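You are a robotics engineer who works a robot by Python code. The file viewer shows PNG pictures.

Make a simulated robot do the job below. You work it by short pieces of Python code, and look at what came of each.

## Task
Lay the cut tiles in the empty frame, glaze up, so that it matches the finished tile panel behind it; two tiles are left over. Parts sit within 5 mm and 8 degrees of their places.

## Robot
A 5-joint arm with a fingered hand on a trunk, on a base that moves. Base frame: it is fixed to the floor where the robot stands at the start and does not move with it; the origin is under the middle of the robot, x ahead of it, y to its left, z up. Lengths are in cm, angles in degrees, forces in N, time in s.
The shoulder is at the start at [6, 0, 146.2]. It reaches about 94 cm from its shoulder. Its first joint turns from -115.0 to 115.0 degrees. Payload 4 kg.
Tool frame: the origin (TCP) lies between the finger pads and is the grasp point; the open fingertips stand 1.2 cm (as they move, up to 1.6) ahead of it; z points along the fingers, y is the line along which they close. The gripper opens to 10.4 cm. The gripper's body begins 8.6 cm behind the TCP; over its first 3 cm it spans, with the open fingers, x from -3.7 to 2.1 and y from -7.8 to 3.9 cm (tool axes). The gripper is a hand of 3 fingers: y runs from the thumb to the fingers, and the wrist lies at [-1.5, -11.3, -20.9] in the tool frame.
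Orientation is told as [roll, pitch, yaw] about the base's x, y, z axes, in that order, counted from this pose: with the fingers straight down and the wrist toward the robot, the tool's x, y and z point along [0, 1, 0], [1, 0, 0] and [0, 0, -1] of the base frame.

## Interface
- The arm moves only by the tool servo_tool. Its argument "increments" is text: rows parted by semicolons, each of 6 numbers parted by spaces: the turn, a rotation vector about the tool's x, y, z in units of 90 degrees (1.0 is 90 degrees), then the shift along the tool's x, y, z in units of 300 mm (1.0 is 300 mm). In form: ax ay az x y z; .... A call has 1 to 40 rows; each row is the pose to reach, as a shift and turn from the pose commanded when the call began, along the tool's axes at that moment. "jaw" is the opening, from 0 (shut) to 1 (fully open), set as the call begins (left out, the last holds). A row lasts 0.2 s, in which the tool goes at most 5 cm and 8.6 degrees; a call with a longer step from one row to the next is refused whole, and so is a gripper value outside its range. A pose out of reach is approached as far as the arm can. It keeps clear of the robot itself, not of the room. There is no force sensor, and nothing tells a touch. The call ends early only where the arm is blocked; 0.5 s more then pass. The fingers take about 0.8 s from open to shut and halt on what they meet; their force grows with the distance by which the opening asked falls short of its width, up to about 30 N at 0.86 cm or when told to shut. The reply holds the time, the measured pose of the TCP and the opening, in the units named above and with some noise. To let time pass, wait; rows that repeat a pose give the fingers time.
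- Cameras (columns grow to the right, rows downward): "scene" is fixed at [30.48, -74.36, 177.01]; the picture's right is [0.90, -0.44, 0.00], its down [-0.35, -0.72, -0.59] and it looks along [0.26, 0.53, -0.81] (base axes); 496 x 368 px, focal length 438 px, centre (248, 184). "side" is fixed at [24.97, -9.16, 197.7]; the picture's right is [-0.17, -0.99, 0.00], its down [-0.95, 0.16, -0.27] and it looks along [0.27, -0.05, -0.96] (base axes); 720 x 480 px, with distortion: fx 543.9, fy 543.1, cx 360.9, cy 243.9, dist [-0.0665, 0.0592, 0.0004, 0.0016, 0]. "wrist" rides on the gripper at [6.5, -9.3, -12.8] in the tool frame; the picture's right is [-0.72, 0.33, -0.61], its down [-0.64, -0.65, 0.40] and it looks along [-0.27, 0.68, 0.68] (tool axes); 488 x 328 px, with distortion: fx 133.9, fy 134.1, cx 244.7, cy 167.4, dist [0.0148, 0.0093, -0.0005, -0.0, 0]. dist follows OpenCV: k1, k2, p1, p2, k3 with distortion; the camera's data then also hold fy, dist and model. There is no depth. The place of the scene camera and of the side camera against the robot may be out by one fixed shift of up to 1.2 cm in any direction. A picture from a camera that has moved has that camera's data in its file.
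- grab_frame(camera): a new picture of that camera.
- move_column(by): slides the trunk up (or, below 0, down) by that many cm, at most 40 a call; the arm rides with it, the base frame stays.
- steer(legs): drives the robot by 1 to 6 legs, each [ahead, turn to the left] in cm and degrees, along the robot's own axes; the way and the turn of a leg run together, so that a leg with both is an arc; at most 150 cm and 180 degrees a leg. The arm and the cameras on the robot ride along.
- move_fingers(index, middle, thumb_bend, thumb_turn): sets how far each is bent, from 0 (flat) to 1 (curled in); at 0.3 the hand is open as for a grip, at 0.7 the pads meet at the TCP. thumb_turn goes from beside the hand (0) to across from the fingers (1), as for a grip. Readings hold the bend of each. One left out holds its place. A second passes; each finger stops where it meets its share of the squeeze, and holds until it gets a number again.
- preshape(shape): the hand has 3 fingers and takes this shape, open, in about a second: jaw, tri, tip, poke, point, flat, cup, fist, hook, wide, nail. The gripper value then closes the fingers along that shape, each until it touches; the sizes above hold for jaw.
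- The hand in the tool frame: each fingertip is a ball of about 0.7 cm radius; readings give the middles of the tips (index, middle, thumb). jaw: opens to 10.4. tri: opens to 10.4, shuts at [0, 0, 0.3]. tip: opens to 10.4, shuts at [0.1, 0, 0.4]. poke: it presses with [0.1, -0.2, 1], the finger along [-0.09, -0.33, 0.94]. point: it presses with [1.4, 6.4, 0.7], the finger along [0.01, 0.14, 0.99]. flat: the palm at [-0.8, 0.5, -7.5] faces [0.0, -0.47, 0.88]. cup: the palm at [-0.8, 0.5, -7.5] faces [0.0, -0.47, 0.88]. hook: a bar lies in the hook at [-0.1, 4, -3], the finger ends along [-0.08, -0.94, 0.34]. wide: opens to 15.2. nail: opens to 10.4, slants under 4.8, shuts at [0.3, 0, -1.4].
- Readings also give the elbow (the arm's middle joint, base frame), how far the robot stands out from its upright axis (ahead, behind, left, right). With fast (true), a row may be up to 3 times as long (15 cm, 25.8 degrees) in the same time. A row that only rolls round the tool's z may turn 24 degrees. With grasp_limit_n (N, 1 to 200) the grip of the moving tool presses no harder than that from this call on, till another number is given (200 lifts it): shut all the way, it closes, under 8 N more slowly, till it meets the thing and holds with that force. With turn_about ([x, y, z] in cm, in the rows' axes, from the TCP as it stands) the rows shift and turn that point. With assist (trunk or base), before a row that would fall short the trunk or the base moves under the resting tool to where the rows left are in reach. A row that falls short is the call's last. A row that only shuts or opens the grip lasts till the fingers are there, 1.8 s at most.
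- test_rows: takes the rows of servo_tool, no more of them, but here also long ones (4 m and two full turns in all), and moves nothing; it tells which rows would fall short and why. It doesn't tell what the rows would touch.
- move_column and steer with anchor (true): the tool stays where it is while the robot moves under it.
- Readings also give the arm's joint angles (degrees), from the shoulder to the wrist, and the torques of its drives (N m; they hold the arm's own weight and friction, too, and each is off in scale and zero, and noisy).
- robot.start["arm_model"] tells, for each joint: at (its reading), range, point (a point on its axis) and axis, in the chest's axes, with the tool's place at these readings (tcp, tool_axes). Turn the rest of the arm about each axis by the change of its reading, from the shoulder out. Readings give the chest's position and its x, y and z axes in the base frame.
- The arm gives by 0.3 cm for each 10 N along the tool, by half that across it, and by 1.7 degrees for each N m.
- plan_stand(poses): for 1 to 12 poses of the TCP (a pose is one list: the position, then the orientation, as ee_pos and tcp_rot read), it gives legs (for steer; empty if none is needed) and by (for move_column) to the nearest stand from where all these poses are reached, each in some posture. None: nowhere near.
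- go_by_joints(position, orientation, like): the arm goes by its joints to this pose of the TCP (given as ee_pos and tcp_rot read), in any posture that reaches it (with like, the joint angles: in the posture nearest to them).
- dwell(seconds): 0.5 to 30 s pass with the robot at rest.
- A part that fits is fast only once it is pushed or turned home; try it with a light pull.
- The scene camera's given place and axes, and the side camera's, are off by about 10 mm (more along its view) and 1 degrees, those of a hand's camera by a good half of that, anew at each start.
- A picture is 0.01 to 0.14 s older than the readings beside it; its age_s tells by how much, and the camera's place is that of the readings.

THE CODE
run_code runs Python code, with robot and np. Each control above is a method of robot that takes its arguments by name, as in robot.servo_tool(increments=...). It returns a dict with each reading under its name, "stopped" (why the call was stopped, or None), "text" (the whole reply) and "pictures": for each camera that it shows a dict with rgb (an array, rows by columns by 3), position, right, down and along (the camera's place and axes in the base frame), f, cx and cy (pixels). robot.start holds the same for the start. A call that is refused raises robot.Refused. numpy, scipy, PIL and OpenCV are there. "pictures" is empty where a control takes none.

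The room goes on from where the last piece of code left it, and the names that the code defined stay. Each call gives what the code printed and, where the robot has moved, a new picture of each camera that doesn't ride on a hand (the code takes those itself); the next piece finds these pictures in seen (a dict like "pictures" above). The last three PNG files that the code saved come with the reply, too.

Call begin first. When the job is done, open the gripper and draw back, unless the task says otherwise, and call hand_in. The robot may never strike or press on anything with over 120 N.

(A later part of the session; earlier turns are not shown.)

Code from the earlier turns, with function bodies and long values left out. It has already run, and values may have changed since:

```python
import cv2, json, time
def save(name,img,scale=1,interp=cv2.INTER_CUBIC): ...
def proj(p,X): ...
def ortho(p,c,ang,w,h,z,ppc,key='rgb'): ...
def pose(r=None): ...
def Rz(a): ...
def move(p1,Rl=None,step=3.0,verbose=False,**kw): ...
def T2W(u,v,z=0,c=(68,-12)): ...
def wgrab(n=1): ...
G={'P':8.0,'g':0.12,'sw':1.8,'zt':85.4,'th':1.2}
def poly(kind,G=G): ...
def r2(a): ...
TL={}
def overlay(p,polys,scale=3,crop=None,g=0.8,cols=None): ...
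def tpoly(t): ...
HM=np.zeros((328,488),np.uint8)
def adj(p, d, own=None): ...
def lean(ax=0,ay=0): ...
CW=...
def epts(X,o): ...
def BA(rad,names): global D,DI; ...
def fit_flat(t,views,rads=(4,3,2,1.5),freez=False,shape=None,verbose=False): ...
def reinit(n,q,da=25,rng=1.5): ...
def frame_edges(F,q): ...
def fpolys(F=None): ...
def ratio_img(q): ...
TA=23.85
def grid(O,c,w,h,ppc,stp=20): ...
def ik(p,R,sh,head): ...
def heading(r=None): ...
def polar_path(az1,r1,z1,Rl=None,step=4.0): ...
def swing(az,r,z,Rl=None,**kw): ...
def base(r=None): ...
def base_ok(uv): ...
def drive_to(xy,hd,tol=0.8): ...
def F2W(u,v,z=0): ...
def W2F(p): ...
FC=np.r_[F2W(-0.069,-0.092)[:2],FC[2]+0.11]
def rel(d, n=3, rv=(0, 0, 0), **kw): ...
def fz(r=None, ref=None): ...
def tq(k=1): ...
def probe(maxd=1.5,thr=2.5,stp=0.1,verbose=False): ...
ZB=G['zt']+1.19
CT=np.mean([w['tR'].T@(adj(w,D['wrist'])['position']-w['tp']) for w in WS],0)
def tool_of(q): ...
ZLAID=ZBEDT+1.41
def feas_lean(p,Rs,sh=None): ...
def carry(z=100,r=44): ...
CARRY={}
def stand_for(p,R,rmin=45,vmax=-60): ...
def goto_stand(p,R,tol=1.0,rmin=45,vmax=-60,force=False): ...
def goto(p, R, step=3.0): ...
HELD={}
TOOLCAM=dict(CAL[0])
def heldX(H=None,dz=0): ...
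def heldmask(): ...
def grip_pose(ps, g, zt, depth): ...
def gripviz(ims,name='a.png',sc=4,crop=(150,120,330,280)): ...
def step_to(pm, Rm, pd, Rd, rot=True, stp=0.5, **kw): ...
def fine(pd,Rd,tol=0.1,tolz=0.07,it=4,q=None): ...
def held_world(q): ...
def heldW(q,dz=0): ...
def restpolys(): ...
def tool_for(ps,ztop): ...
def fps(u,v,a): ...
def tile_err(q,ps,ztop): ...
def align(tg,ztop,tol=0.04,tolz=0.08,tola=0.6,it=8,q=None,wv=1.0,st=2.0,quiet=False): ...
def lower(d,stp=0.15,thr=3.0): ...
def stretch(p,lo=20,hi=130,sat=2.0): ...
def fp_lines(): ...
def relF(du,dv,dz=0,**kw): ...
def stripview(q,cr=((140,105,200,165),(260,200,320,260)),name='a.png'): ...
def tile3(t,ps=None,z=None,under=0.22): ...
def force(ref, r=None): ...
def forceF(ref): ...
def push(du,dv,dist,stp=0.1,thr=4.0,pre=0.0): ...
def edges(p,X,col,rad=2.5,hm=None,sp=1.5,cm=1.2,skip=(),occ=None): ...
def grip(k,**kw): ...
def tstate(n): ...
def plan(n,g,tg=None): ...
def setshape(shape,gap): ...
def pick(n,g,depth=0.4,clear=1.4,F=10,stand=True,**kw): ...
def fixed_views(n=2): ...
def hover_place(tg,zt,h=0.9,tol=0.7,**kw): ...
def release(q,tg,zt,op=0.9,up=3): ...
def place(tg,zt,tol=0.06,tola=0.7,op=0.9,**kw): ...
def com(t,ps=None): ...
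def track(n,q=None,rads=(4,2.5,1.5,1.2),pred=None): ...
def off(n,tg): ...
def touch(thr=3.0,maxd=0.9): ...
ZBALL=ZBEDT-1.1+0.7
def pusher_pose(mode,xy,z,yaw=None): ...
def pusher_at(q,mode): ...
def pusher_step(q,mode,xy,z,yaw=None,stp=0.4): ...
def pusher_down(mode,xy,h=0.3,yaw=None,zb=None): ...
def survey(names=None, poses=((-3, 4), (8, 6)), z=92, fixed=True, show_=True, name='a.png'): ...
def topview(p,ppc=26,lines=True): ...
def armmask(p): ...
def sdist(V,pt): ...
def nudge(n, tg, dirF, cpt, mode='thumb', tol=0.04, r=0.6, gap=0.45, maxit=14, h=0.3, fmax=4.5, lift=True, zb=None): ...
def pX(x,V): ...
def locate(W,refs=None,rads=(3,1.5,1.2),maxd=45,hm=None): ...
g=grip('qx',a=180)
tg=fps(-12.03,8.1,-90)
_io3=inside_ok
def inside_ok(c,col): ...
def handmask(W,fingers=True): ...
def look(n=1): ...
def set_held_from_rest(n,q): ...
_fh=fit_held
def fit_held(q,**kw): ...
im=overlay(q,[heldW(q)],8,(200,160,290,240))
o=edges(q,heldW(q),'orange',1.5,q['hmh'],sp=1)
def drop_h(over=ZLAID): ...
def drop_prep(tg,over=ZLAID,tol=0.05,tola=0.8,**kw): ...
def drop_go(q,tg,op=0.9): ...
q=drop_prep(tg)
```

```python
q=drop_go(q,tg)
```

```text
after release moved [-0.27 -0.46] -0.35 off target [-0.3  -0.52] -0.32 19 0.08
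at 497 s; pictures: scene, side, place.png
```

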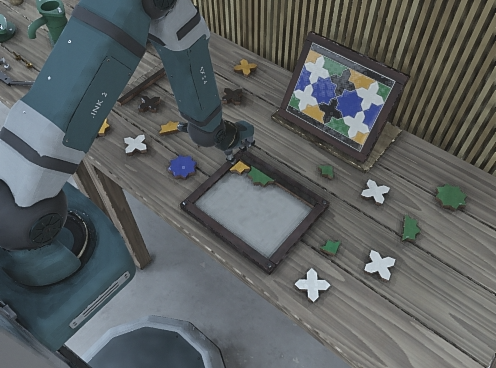

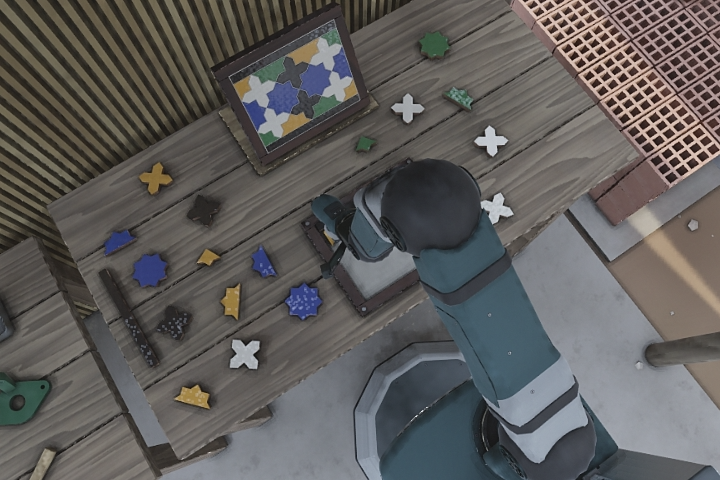

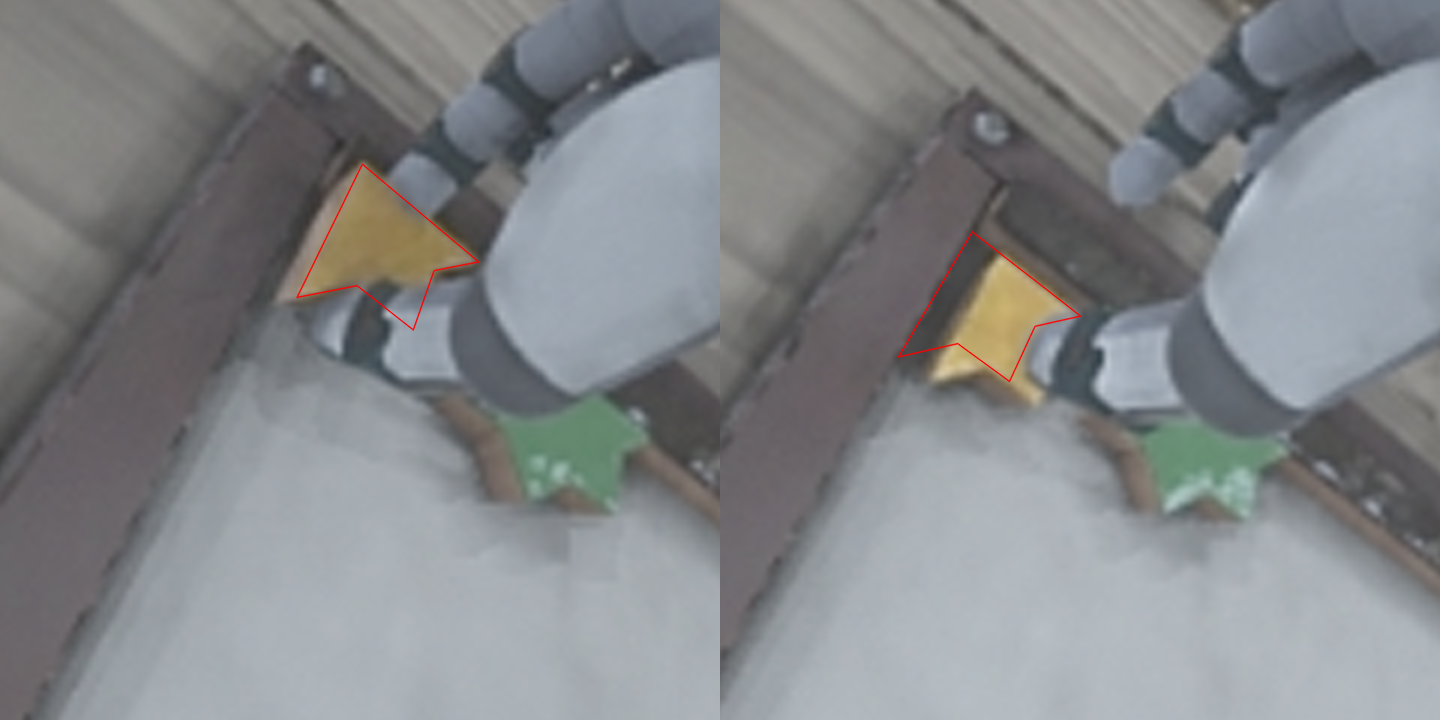

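```python
def refind(n,q,da=25,rng=1.8,hm=None):
    t=TL[n]; V=poly(t['kind']); ppc=14; w=32 if t['kind']=='strip' else 15; z=t['z'] or G['zt']
    c=ortho(q,t['ps'][:2],90,w,w,z,ppc,key='f32'); sc=inside_ok(c,t['col']).astype(np.float32)*2-1
    if hm is not None: sc*=1-ortho(dict(q,m=hm.astype(np.float32)),t['ps'][:2],90,w,w,z,ppc,key='m').clip(0,1)
    best=None; k=int(rng*ppc); Sz=w*ppc-2*k
    for a in t['ps'][2]+np.arange(-da,da+.1,1.5):
        U=V@r2(a).T; m=np.zeros((Sz,Sz),np.uint8); cv2.fillPoly(m,[np.round((np.c_[U[:,0],-U[:,1]]*ppc+Sz/2-.5)*16).astype(np.int32)],1,shift=4)
        T=2*m.astype(np.float32)-cv2.dilate(m,np.ones((7,7))); _,mx,_,loc=cv2.minMaxLoc(cv2.matchTemplate(sc,T,cv2.TM_CCORR))
        if best is None or mx>best[0]: best=(mx,a,(loc[0]-k)/ppc,-(loc[1]-k)/ppc)
    t['ps']=np.array([t['ps'][0]+best[2],t['ps'][1]+best[3],best[1]])
TL['qoA']['state']='free'; move(F2W(-4,11,91)); q=look(); refind('qoA',q,hm=q['hm']); TL['qoA']['state']='rest'; track('qoA',q); print(off('qoA',tg),TL['qoA']['fit'])
vs=survey(poses=((-2,10),))
```

```text
[ 0.65125715 -0.59362285 -0.6564011 ] (81, np.float64(0.1))
grB [-4.14  8.3 ] -89.9 changed [0.   0.02 0.24] 112 0.11
qoA [-11.36   7.54] -90.9 changed [ 0.01  0.   -0.28] 110 0.12
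at 499 s; pictures: scene, side, a.png
```

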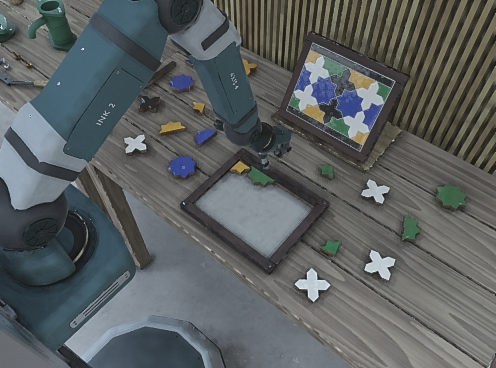

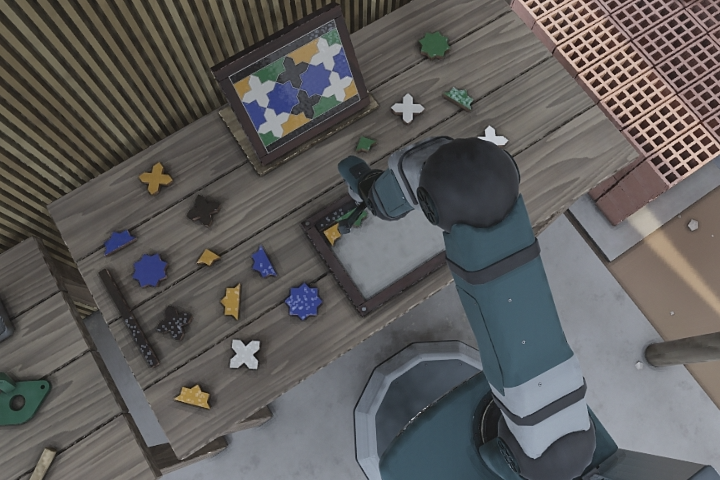

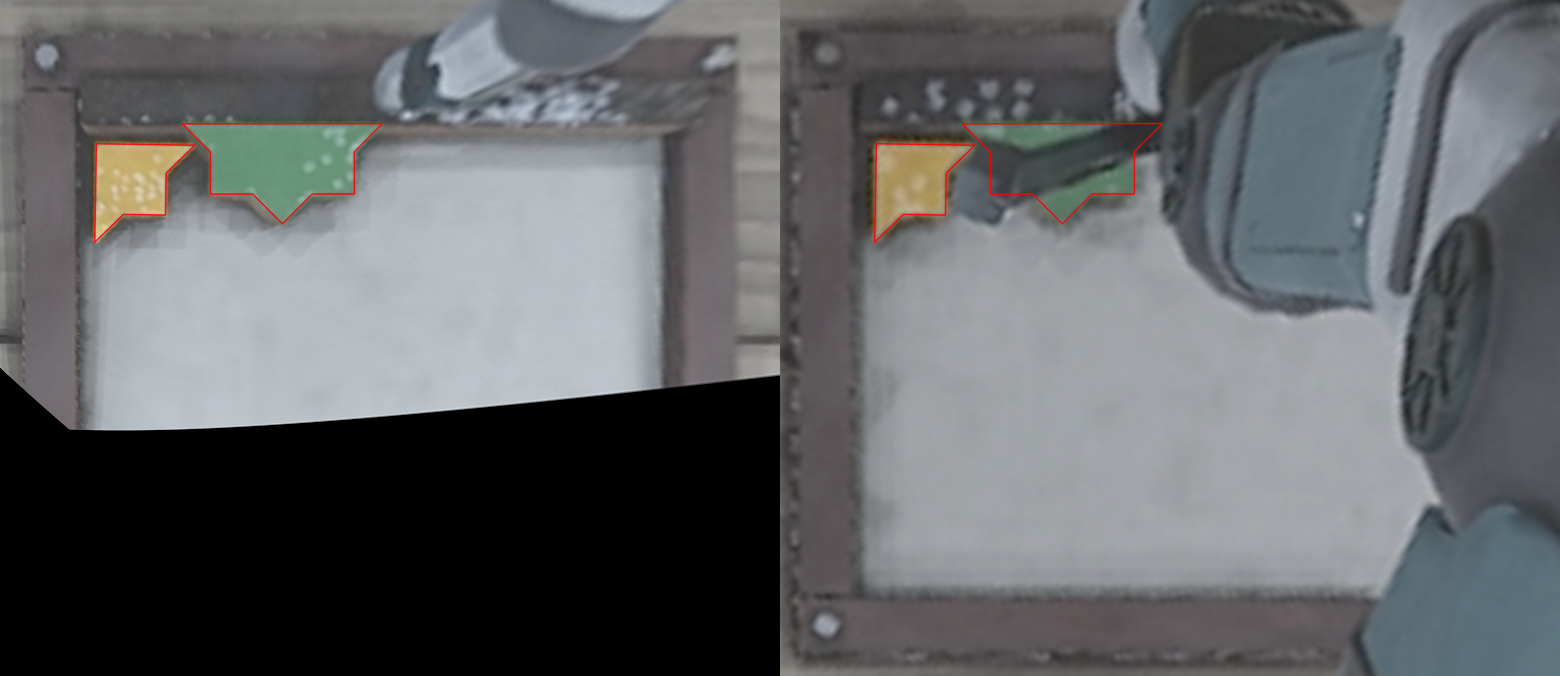

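```python
tg=fps(-12.05,8.12,-90)
q=nudge('qoA',tg,(-0.69,0.62),(2.83+0.55-0.062*0,1.5),tol=0.08,gap=0.35,r=0.58,fmax=4)
gripviz([(q,[tpoly(TL['qoA'])])],crop=(150,150,300,290),sc=6)
```

```text
pusher err [ 0.04  0.06 -0.  ] 0.4
  nudge 0.22 [ 0.57 -0.29 -1.8 ] (37, np.float64(0.08)) [-1.1 -1.3  0.9]
  nudge 0.61 [ 0.44 -0.14 -5.85] (38, np.float64(0.09)) [ 0.1  1.2 -1.8]
  nudge 0.87 [ 0.33  0.01 -9.64] (34, np.float64(0.12)) [-0.4 -0.5 -0.8]
  nudge 1.1 [-0.14  0.52  1.32] (40, np.float64(0.09)) [-0.3 -0.7 -1.8]
qoA now off [ 0.04  0.4  -0.42] (18, np.float64(0.06))
at 521 s; pictures: scene, side, a.png
```

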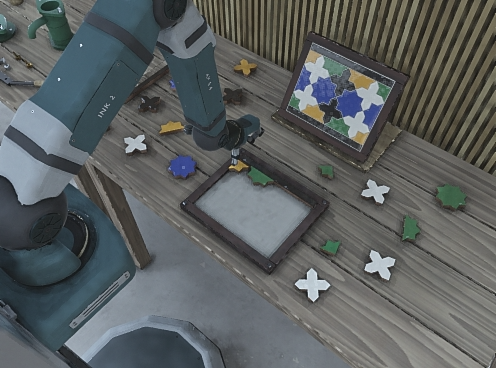

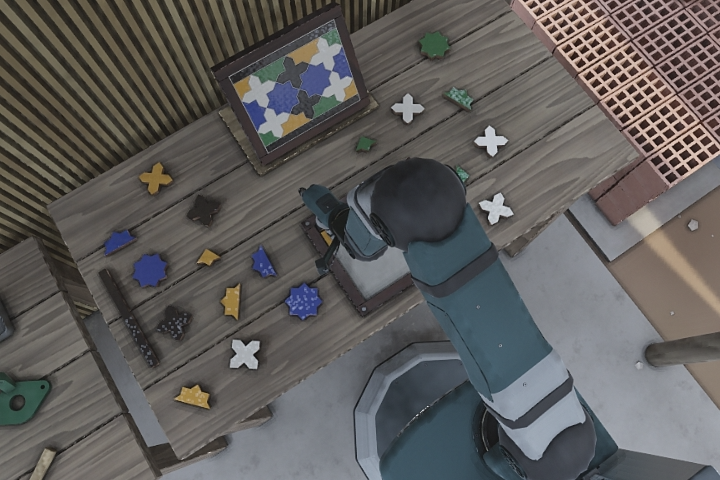

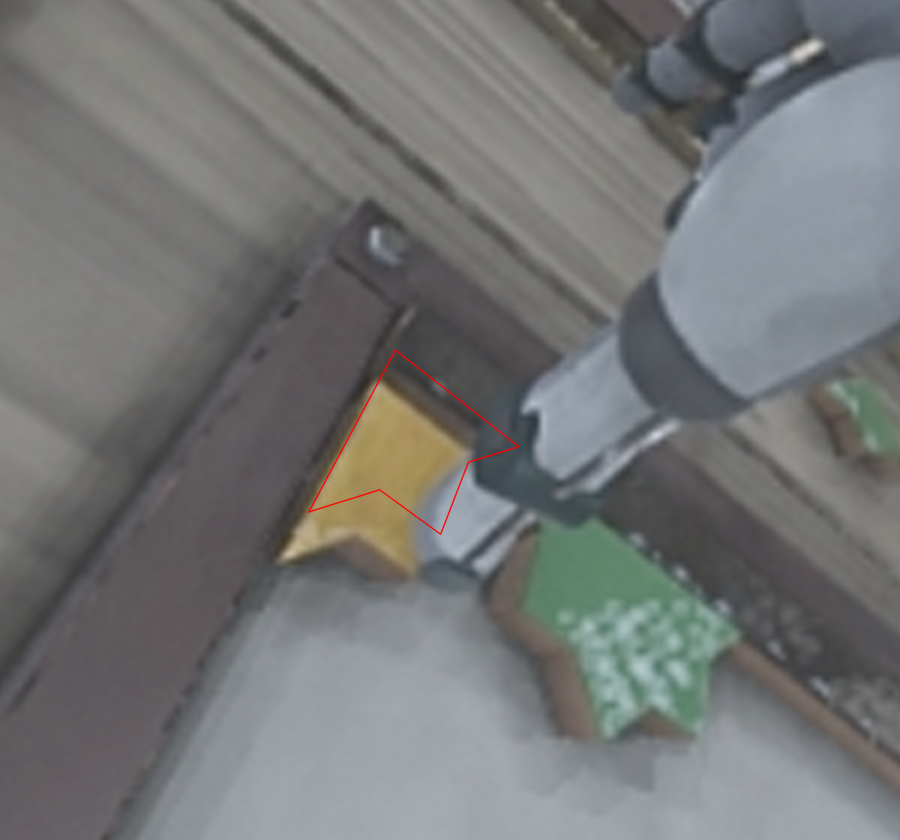

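```python
TL['qoA']['state']='free'; move(F2W(-4,11,91)); q=look(); refind('qoA',q,hm=q['hm']); TL['qoA']['state']='rest'; track('qoA',q); print(off('qoA',tg),TL['qoA']['fit'])
Sx,Cx=fixed_views()
print(fit_flat(TL['qoA'],[(q,q['hm']),(Sx,armmask(Sx)),(Cx,armmask(Cx))],freez=True),ZB)
save('a.png',np.hstack([topview(v,60)[:700,:750] for v in (q,Cx)]))
```

```text
[ 0.0389802  -0.4874925  -1.14749904] (83, np.float64(0.11))
(array([  60.37079649,   -6.08652561, -157.19389202,   86.73090897]), 103, np.float64(0.11133664224371767)) 86.6276879967102
at 528 s; pictures: scene, side, a.png
```

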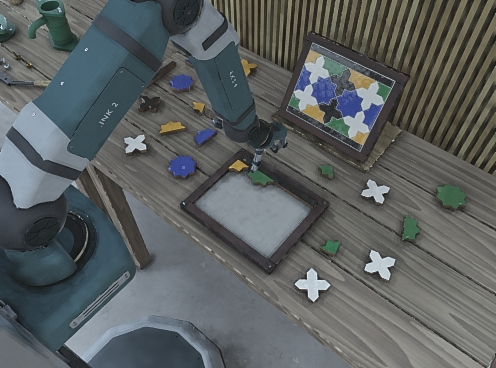

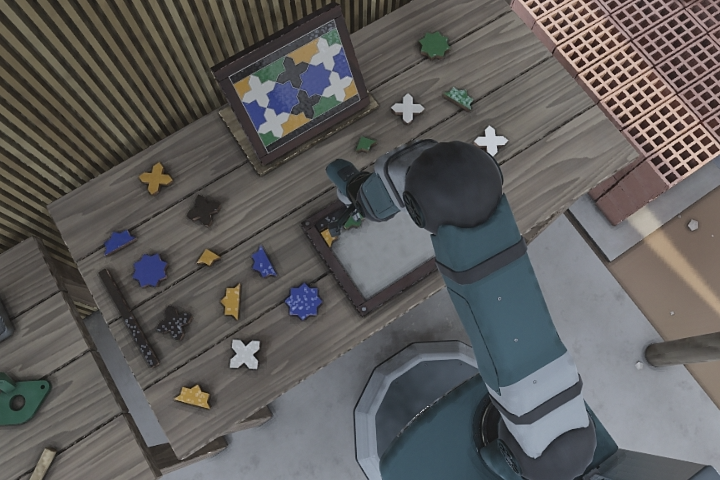

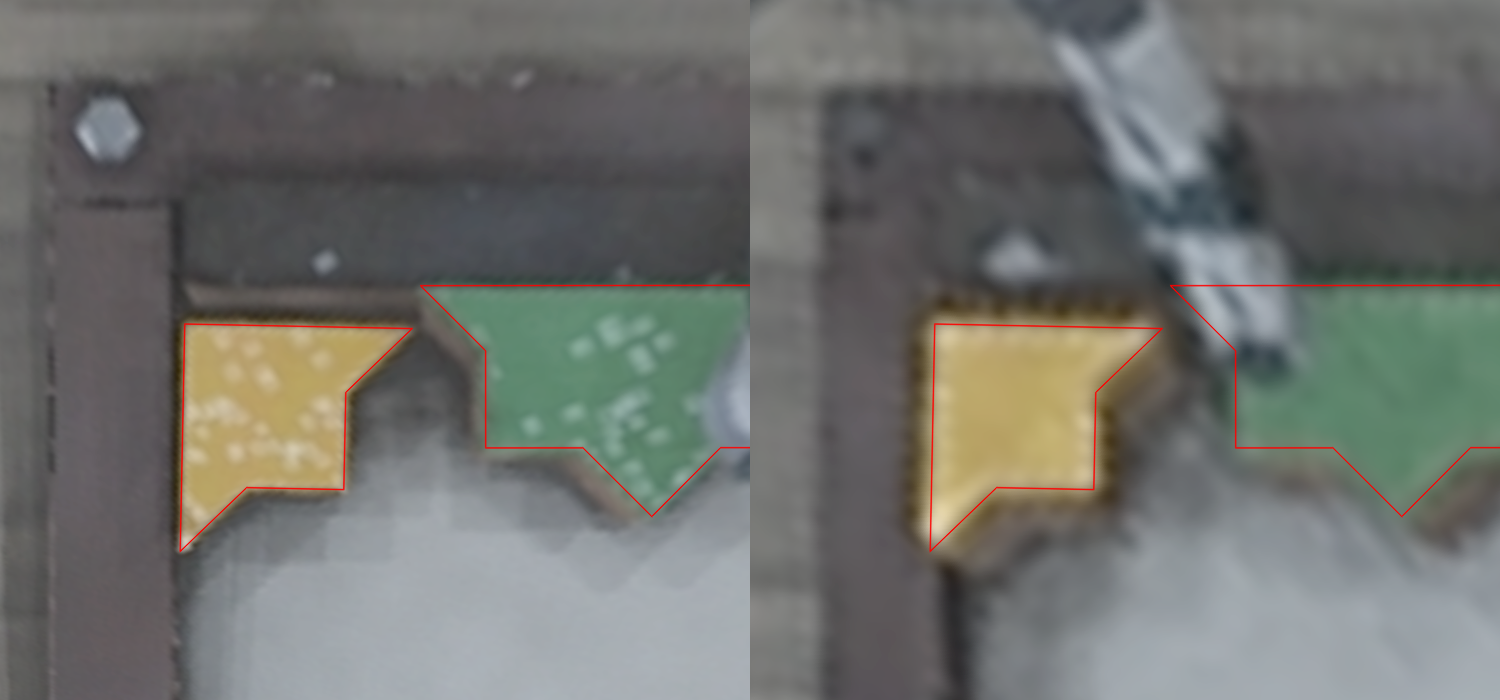

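```python
FILM=[]
def nudge(n,tg,dirF,cpt,mode='thumb',tol=0.04,r=0.6,gap=0.4,maxit=14,h=0.2,fmax=4.5,lift=True,zb=None,smax=0.3,over=0.35):
    t=TL[n]; d=np.array(dirF,float); d/=np.linalg.norm(d); dw=r2(FC[2])@d; zb=ZBALL if zb is None else zb; FILM.clear()
    c=t['ps'][:2]+r2(t['ps'][2])@np.array(cpt,float); V=tpoly(t)[:,:2]; s_=0
    while sdist(V,c-dw*s_)<r: s_+=0.02
    c0=c-dw*s_; st=c0-dw*gap; need=-(off(n,tg)[:2]@d)
    q,ok=pusher_down(mode,st,h,zb=zb); ref=tq(1)
    def snap(q):
        uv=proj(q,np.r_[com(t),t['z'] or G['zt']]); x0,y0=int(np.clip(uv[0]-45,0,398)),int(np.clip(uv[1]-45,0,238)); FILM.append(overlay(q,[tpoly(t)],4,(x0,y0,x0+90,y0+90),0.7))
    if ok:
        track(n,q,rads=(2,1.2)); snap(q); last=off(n,tg)[:2]@d; moving=False
        for i in range(maxit):
            rem=-(off(n,tg)[:2]@d); x=(pusher_at(q,mode)[:2]-c0)@dw
            if rem<tol or x>need+over: break
            stp=min(smax,max(0.04,rem*0.6)) if moving else max(0.08,min(smax,-x-0.15+max(0,rem-0.15)))
            pusher_step(q,mode,c0+dw*(x+stp),zb+h); q=look(); track(n,q,pred=dw*stp*(0.7 if moving else 0.2),rads=(3,1.5,1.2)); f=forceF(ref); o=off(n,tg); snap(q)
            moving=moving or (o[:2]@d-last>0.05); pa=pusher_at(q,mode)
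            print('  nudge',round((pa[:2]-c0)@dw,2),round(pa[2]-zb,2),o.round(2),t['fit'],f.round(1))
            if -f[:2]@d>fmax: break
        relF(*(-d*0.45),0.0); q=look(); track(n,q,rads=(3,1.5,1.2)); snap(q); print('  back',off(n,tg).round(2))
    if lift:
        rel((0,0,3),n=4); q=track(n); snap(q); print(n,'now off',off(n,tg).round(2),t['fit'])
    film(); return q
def film(name='film.png'):
    F=FILM[-12:]; F=F+[0*F[0]]*(-len(F)%4); save(name,np.vstack([np.hstack(F[i:i+4]) for i in range(0,len(F),4)]))
q=nudge('qoA',tg,(0,1),(1.5,1.65),tol=0.05)
```

```text
pusher err [ 0.08  0.03 -0.05] -0.2
  nudge -0.08 0.24 [ 0.03 -0.29 -0.25] (36, np.float64(0.06)) [ 1.1  1.  -1.2]
  nudge 0.14 0.18 [ 0.01 -0.01  0.59] (37, np.float64(0.06)) [ 0.3  2.  -2.9]
  back [ 0.01 -0.02  0.47]
qoA now off [-0.   -0.04  0.73] (42, np.float64(0.11))
at 545 s; pictures: scene, side, film.png
```

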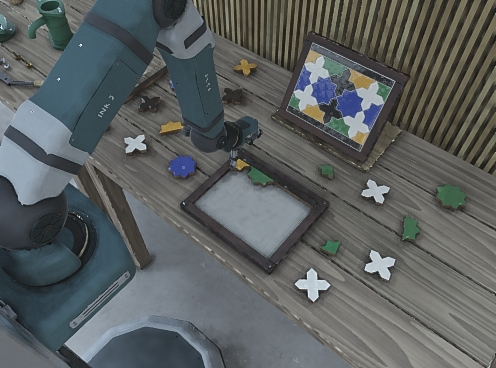

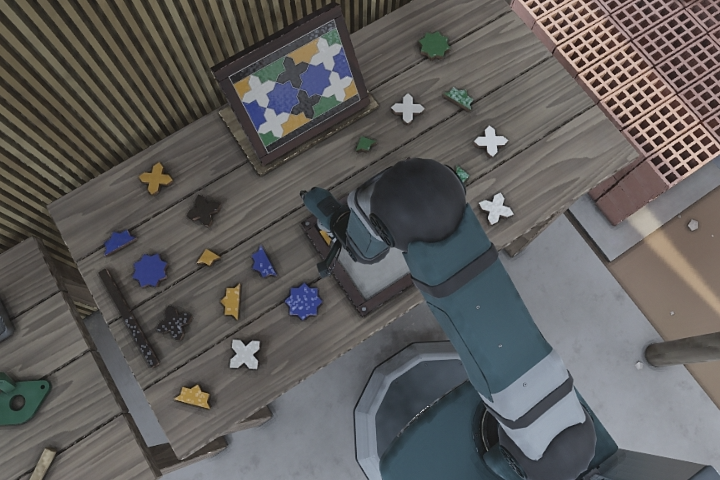

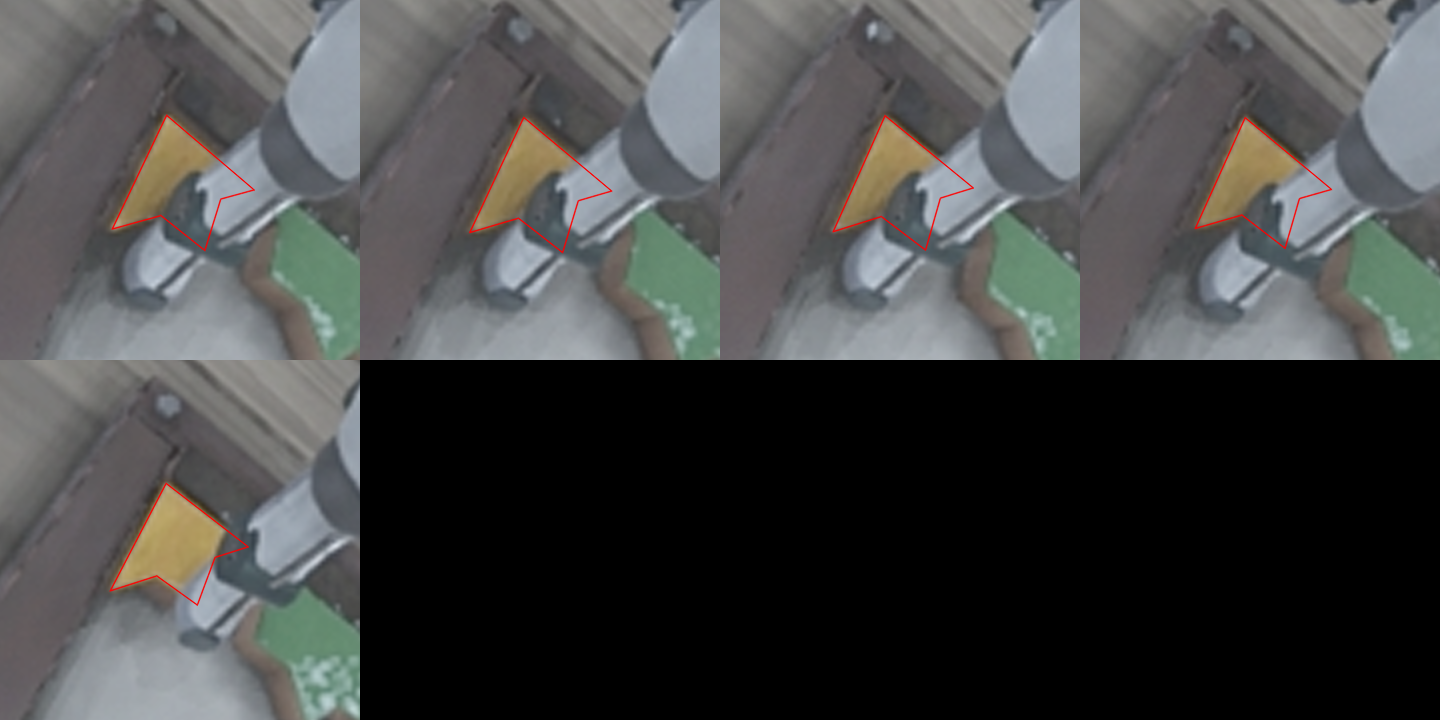

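```python
def best_a(n,g,psi,mod):
    # grip angle whose closing line comes nearest to the azimuth psi (from the table's normal)
    a=g['a']; cur=TL[n]['ps'][2]+a-TA; return a+mod*np.round((psi-cur)/mod)
def sym_target(u,v,g,psi,mod):
    th=mod*np.round((psi+90-g['a'])/mod); return fps(u,v,th)
g=grip('star'); g['a']=best_a('stB',g,-15,45); tg=sym_target(-4.03,0.05,g,-22.5,45); plan('stB',g,tg)
q=pick('stB',g,depth=0.5)
q=place(tg,ZB,tol=0.07)
```

```text
stB pick: az -11 base [-28. -66.] reach 45 | place: az -22 base [-19. -60.] reach 45
stand [-28.  -65.8] head -12.7 lean 0.03 reach 45.6
seen at [-0.01  0.03  0.11] 61 0.09
fine 1 [-0.01 -0.12 -0.01] (537, 0.13)
fine 1 [ 0.04 -0.02  0.05] (522, 0.13)
moved by [ 0.03  0.02 -0.1 ] 52 0.08
gap 5.59 5.59 [[-0.01, 3.5, 0.39], [-0.85, -0.31, -5.93], [0.05, -3.54, 0.31]] in hand [-0.02  0.05  0.08  0.04  0.07  0.02] (77, 77, 0.12)
stand [-18.7 -60.1] head -22.9 lean 0.03 reach 45.1
in hand [0.03 0.02 0.01 0.13 0.88 0.54] (74, 75, 0.1)
  al 0 [-0.06 -0.13  1.64] -0.43 [ 0.6 -0.3] (445, 0.16) (74, 75, 0.09)
  al 1 [-0.04  0.03 -0.11] 0.47 [ 0.5 -0.1] (457, 0.15) (77, 77, 0.12)
  al 0 [-0.04  0.03  0.47] 0.48 [ 0.5 -0.1] (457, 0.15) (77, 77, 0.12)
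  al 1 [ 0.14  0.02 -0.02] 0.17 [ 0.6 -0.3] (422, 0.16) (76, 77, 0.1)
  al 2 [ 0.04 -0.04 -0.09] 0.18 [ 0.8 -0.4] (415, 0.16) (77, 77, 0.1)
after release moved [0.   0.04] 0.14 off target [0.04 0.  ] 0.32 58 0.08
at 587 s; pictures: scene, side, pick.png, place.png
```

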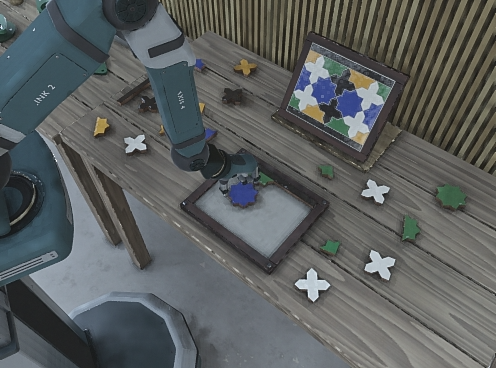

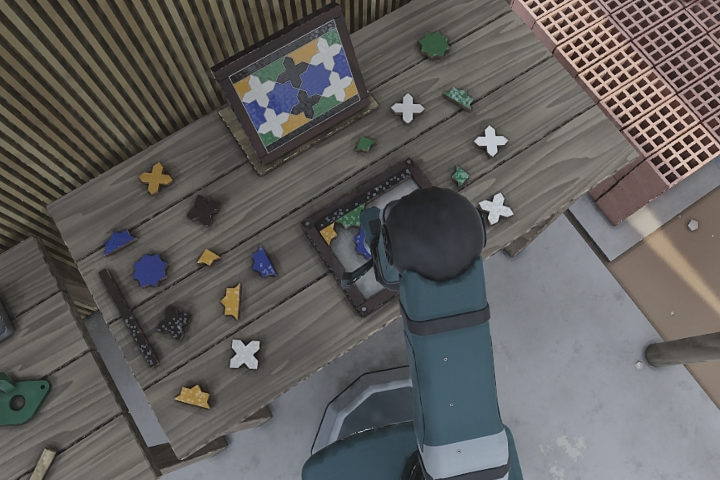

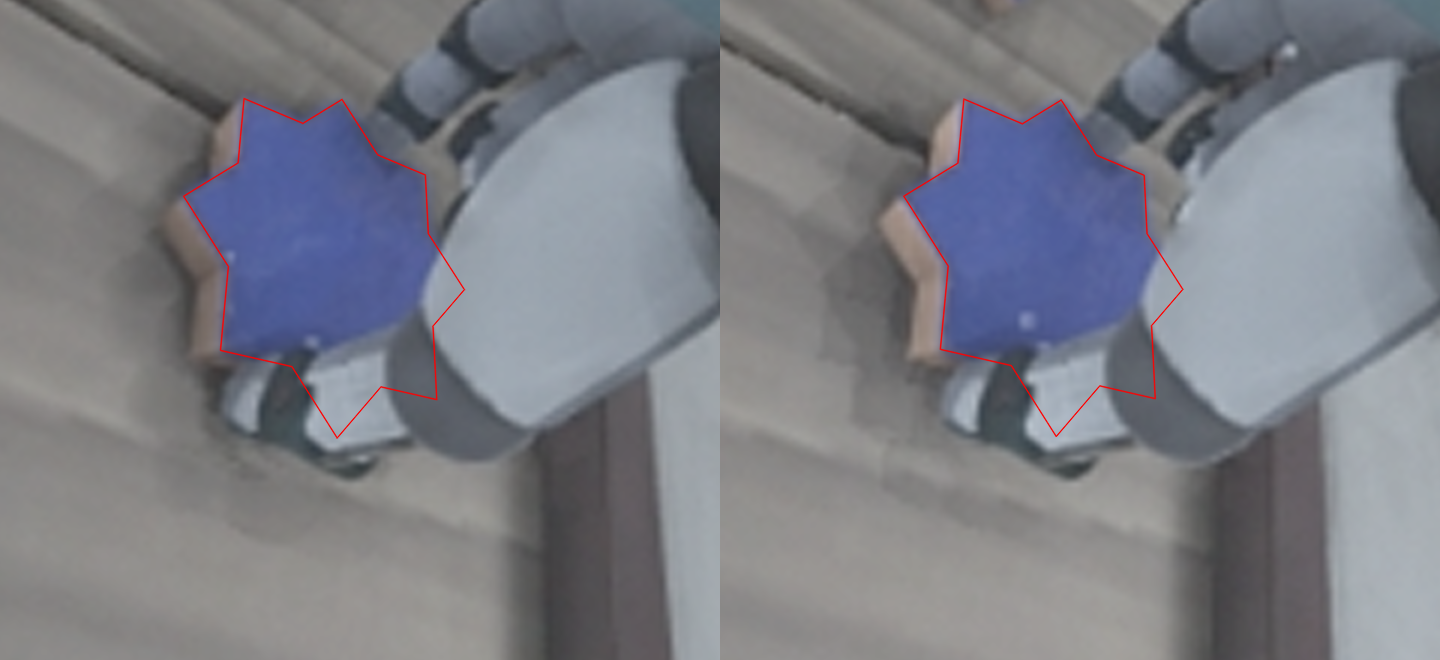

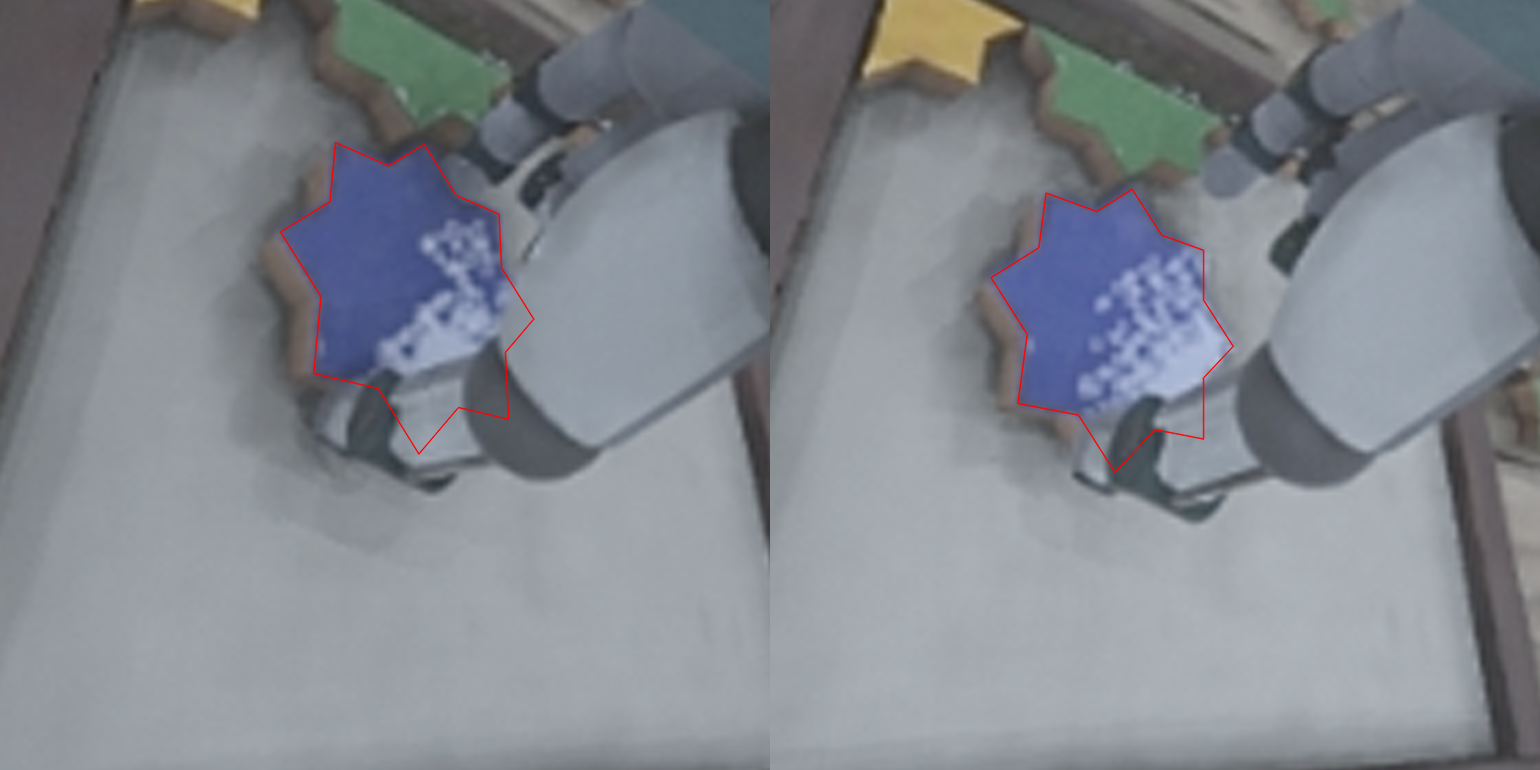

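```python
def tps(u,v,a): return np.r_[T2W(u,v)[:2],TA-90+a]
def stage(n,g,u,v,psi,depth=0.5,**kw):
    # set the tile down on the table with its grip centre at (u,v) and the closing line at azimuth psi
    th=TA+psi-g['a']; c=T2W(u,v)[:2]-r2(th)@np.array(g['c']); tg=np.r_[c,th]; plan(n,g,tg)
    q=pick(n,g,depth=depth,**kw)
    q=hover_place(tg,G['zt'],tol=2.0)
    q=align(tg,G['zt']+0.7,tol=0.5,tolz=0.2,tola=5,it=2,q=q,quiet=True)
    q=align(tg,G['zt']+0.12,tol=0.5,tolz=0.1,tola=5,it=4,q=q,quiet=True)
    X=heldW(q); q2=release(q,tg,G['zt']); TL[n]['z']=None
    gripviz([(q,[X]),(q2,[tpoly(TL[n])])],name='place.png',crop=(170,140,310,280),sc=4); print(tstate(n)); return q2
g=grip('notch'); g['a']=best_a('orA',g,-35,180)
q=stage('orA',g,-20,-19,50)
```

```text
orA pick: az -34 base [-65. -60.] reach 57 | place: az 50 base [ 31. -60.] reach 59
stand [-65.3 -60. ] head -31.9 lean -0.14 reach 57.0
seen at [ 0.    0.04 -0.06] 57 0.09
fine 1 [-0.01 -0.18 -0.  ] (550, 0.12)
fine 1 [ 0.   -0.08 -0.02] (550, 0.13)
moved by [0.03 0.03 0.13] 35 0.09
gap 4.93 4.91 [[0.04, 3.06, 0.4], [-0.9, -0.32, -5.9], [-0.01, -3.37, 0.28]] in hand [-0.02 -0.02  0.01  0.65  0.33  0.63] (56, 79, 0.11)
stand [ 32.1 -60.9] head 51.1 lean -0.09 reach 60.8
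in hand [-0.01  0.03 -0.    0.58  0.31  0.02] (75, 77, 0.12)
after release moved [ 0.03 -0.09] 0.32 off target [-0.06 -0.08] 0.89 55 0.08
('orA', array([-19.1 , -17.93]), np.float64(-129.1), array([-22.6 ,  -5.69]), np.float64(-129.2))
at 634 s; pictures: scene, side, pick.png, place.png
```

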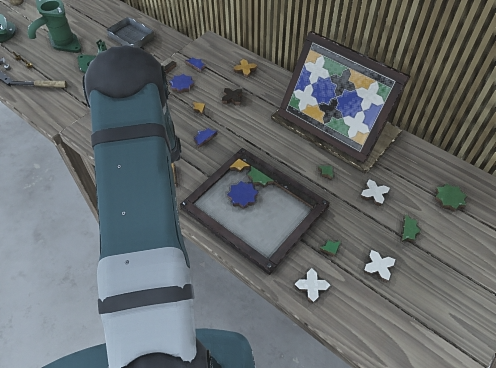

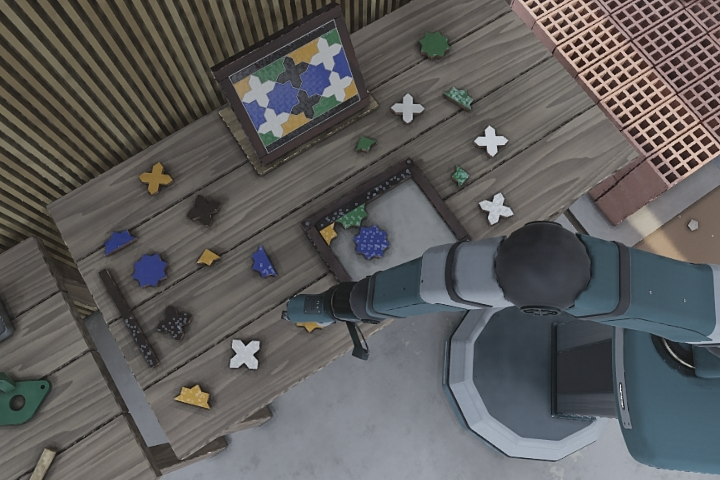

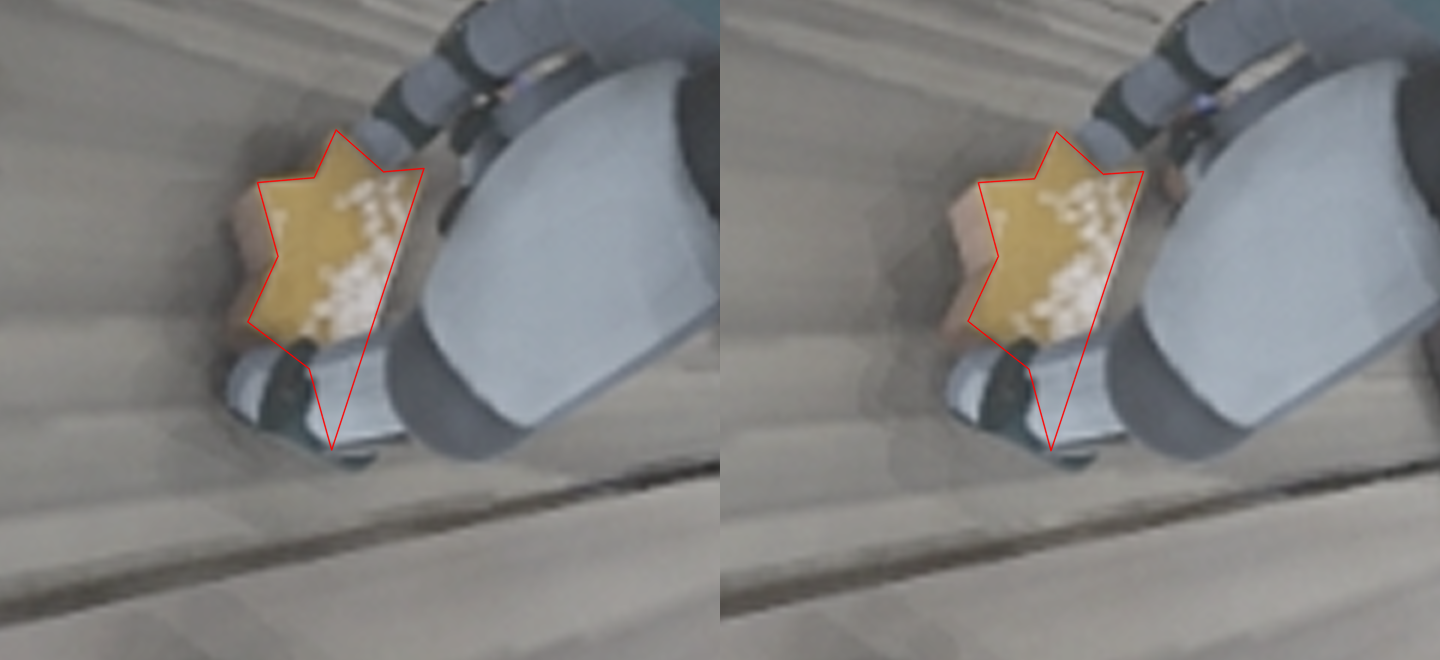

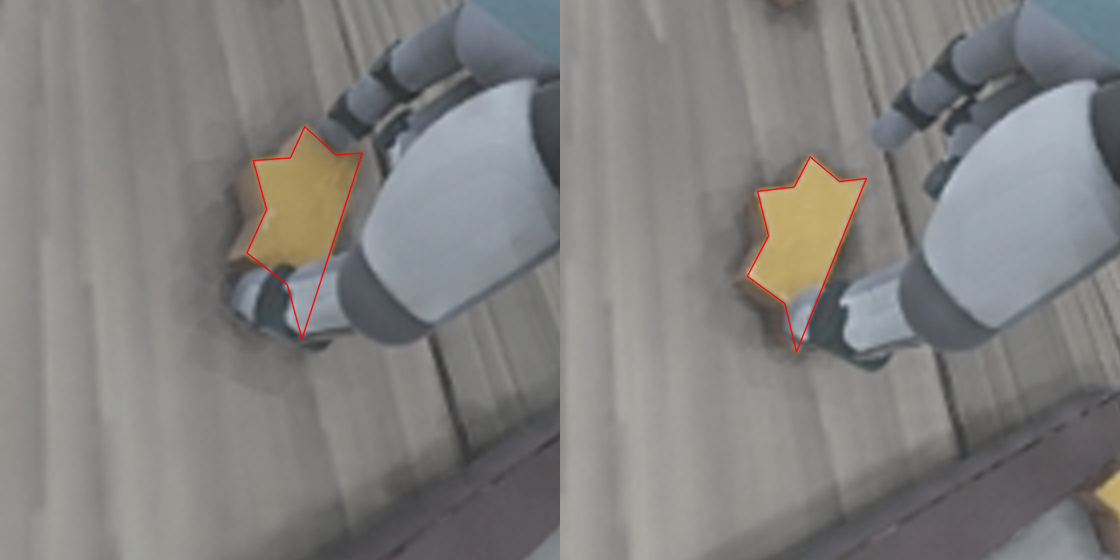

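```python
g=grip('flatF',c=(1.41,1.7)); tg=fps(4.0,5.95,-90); plan('orA',g,tg)
q=pick('orA',g,depth=0.5)
q=place(tg,ZB,tol=0.08,op=0.7)
```

```text
orA pick: az -39 base [-50. -61.] reach 45 | place: az 0 base [ 11. -60.] reach 46
stand [-50.6 -61.9] head -38.4 lean -0.03 reach 46.6
seen at [-0.    0.03  0.4 ] 58 0.09
fine 1 [-0.13  0.06 -0.07] (453, 0.12)
fine 2 [-0.03  0.08 -0.  ] (429, 0.12)
moved by [-0.01  0.03  0.8 ] 57 0.09
gap 1.88 1.89 [[0.9, 1.7, 0.48], [-0.9, 1.68, 0.38], [0.07, -1.9, 0.29]] in hand [ 0.01  0.03  0.07  0.51 -0.52 -0.78] (84, 101, 0.08)
stand [  9.8 -60.2] head -1.9 lean 0.13 reach 46.5
in hand [ 0.04  0.01  0.   -1.03 -0.42  0.72] (100, 103, 0.11)
  al 0 [-0.05 -0.1   1.67] -1.32 [ 0.3 -1.3] (584, 0.16) (100, 103, 0.12)
  al 1 [ 0.06  0.17 -0.09] -0.04 [-0.8 -1.2] (663, 0.17) (101, 103, 0.11)
  al 2 [-0.02 -0.02  0.01] -0.1 [-0.7 -1.4] (639, 0.17) (101, 103, 0.1)
  al 0 [-0.03 -0.02  0.59] -0.05 [-0.7 -1.4] (639, 0.17) (100, 103, 0.11)
  al 1 [-0.01 -0.    0.08] -0.24 [-0.8 -1.2] (660, 0.17) (102, 103, 0.09)
after release moved [ 0.06 -0.05] -0.06 off target [ 0.05 -0.05] -0.3 64 0.09
at 683 s; pictures: scene, side, pick.png, place.png
```

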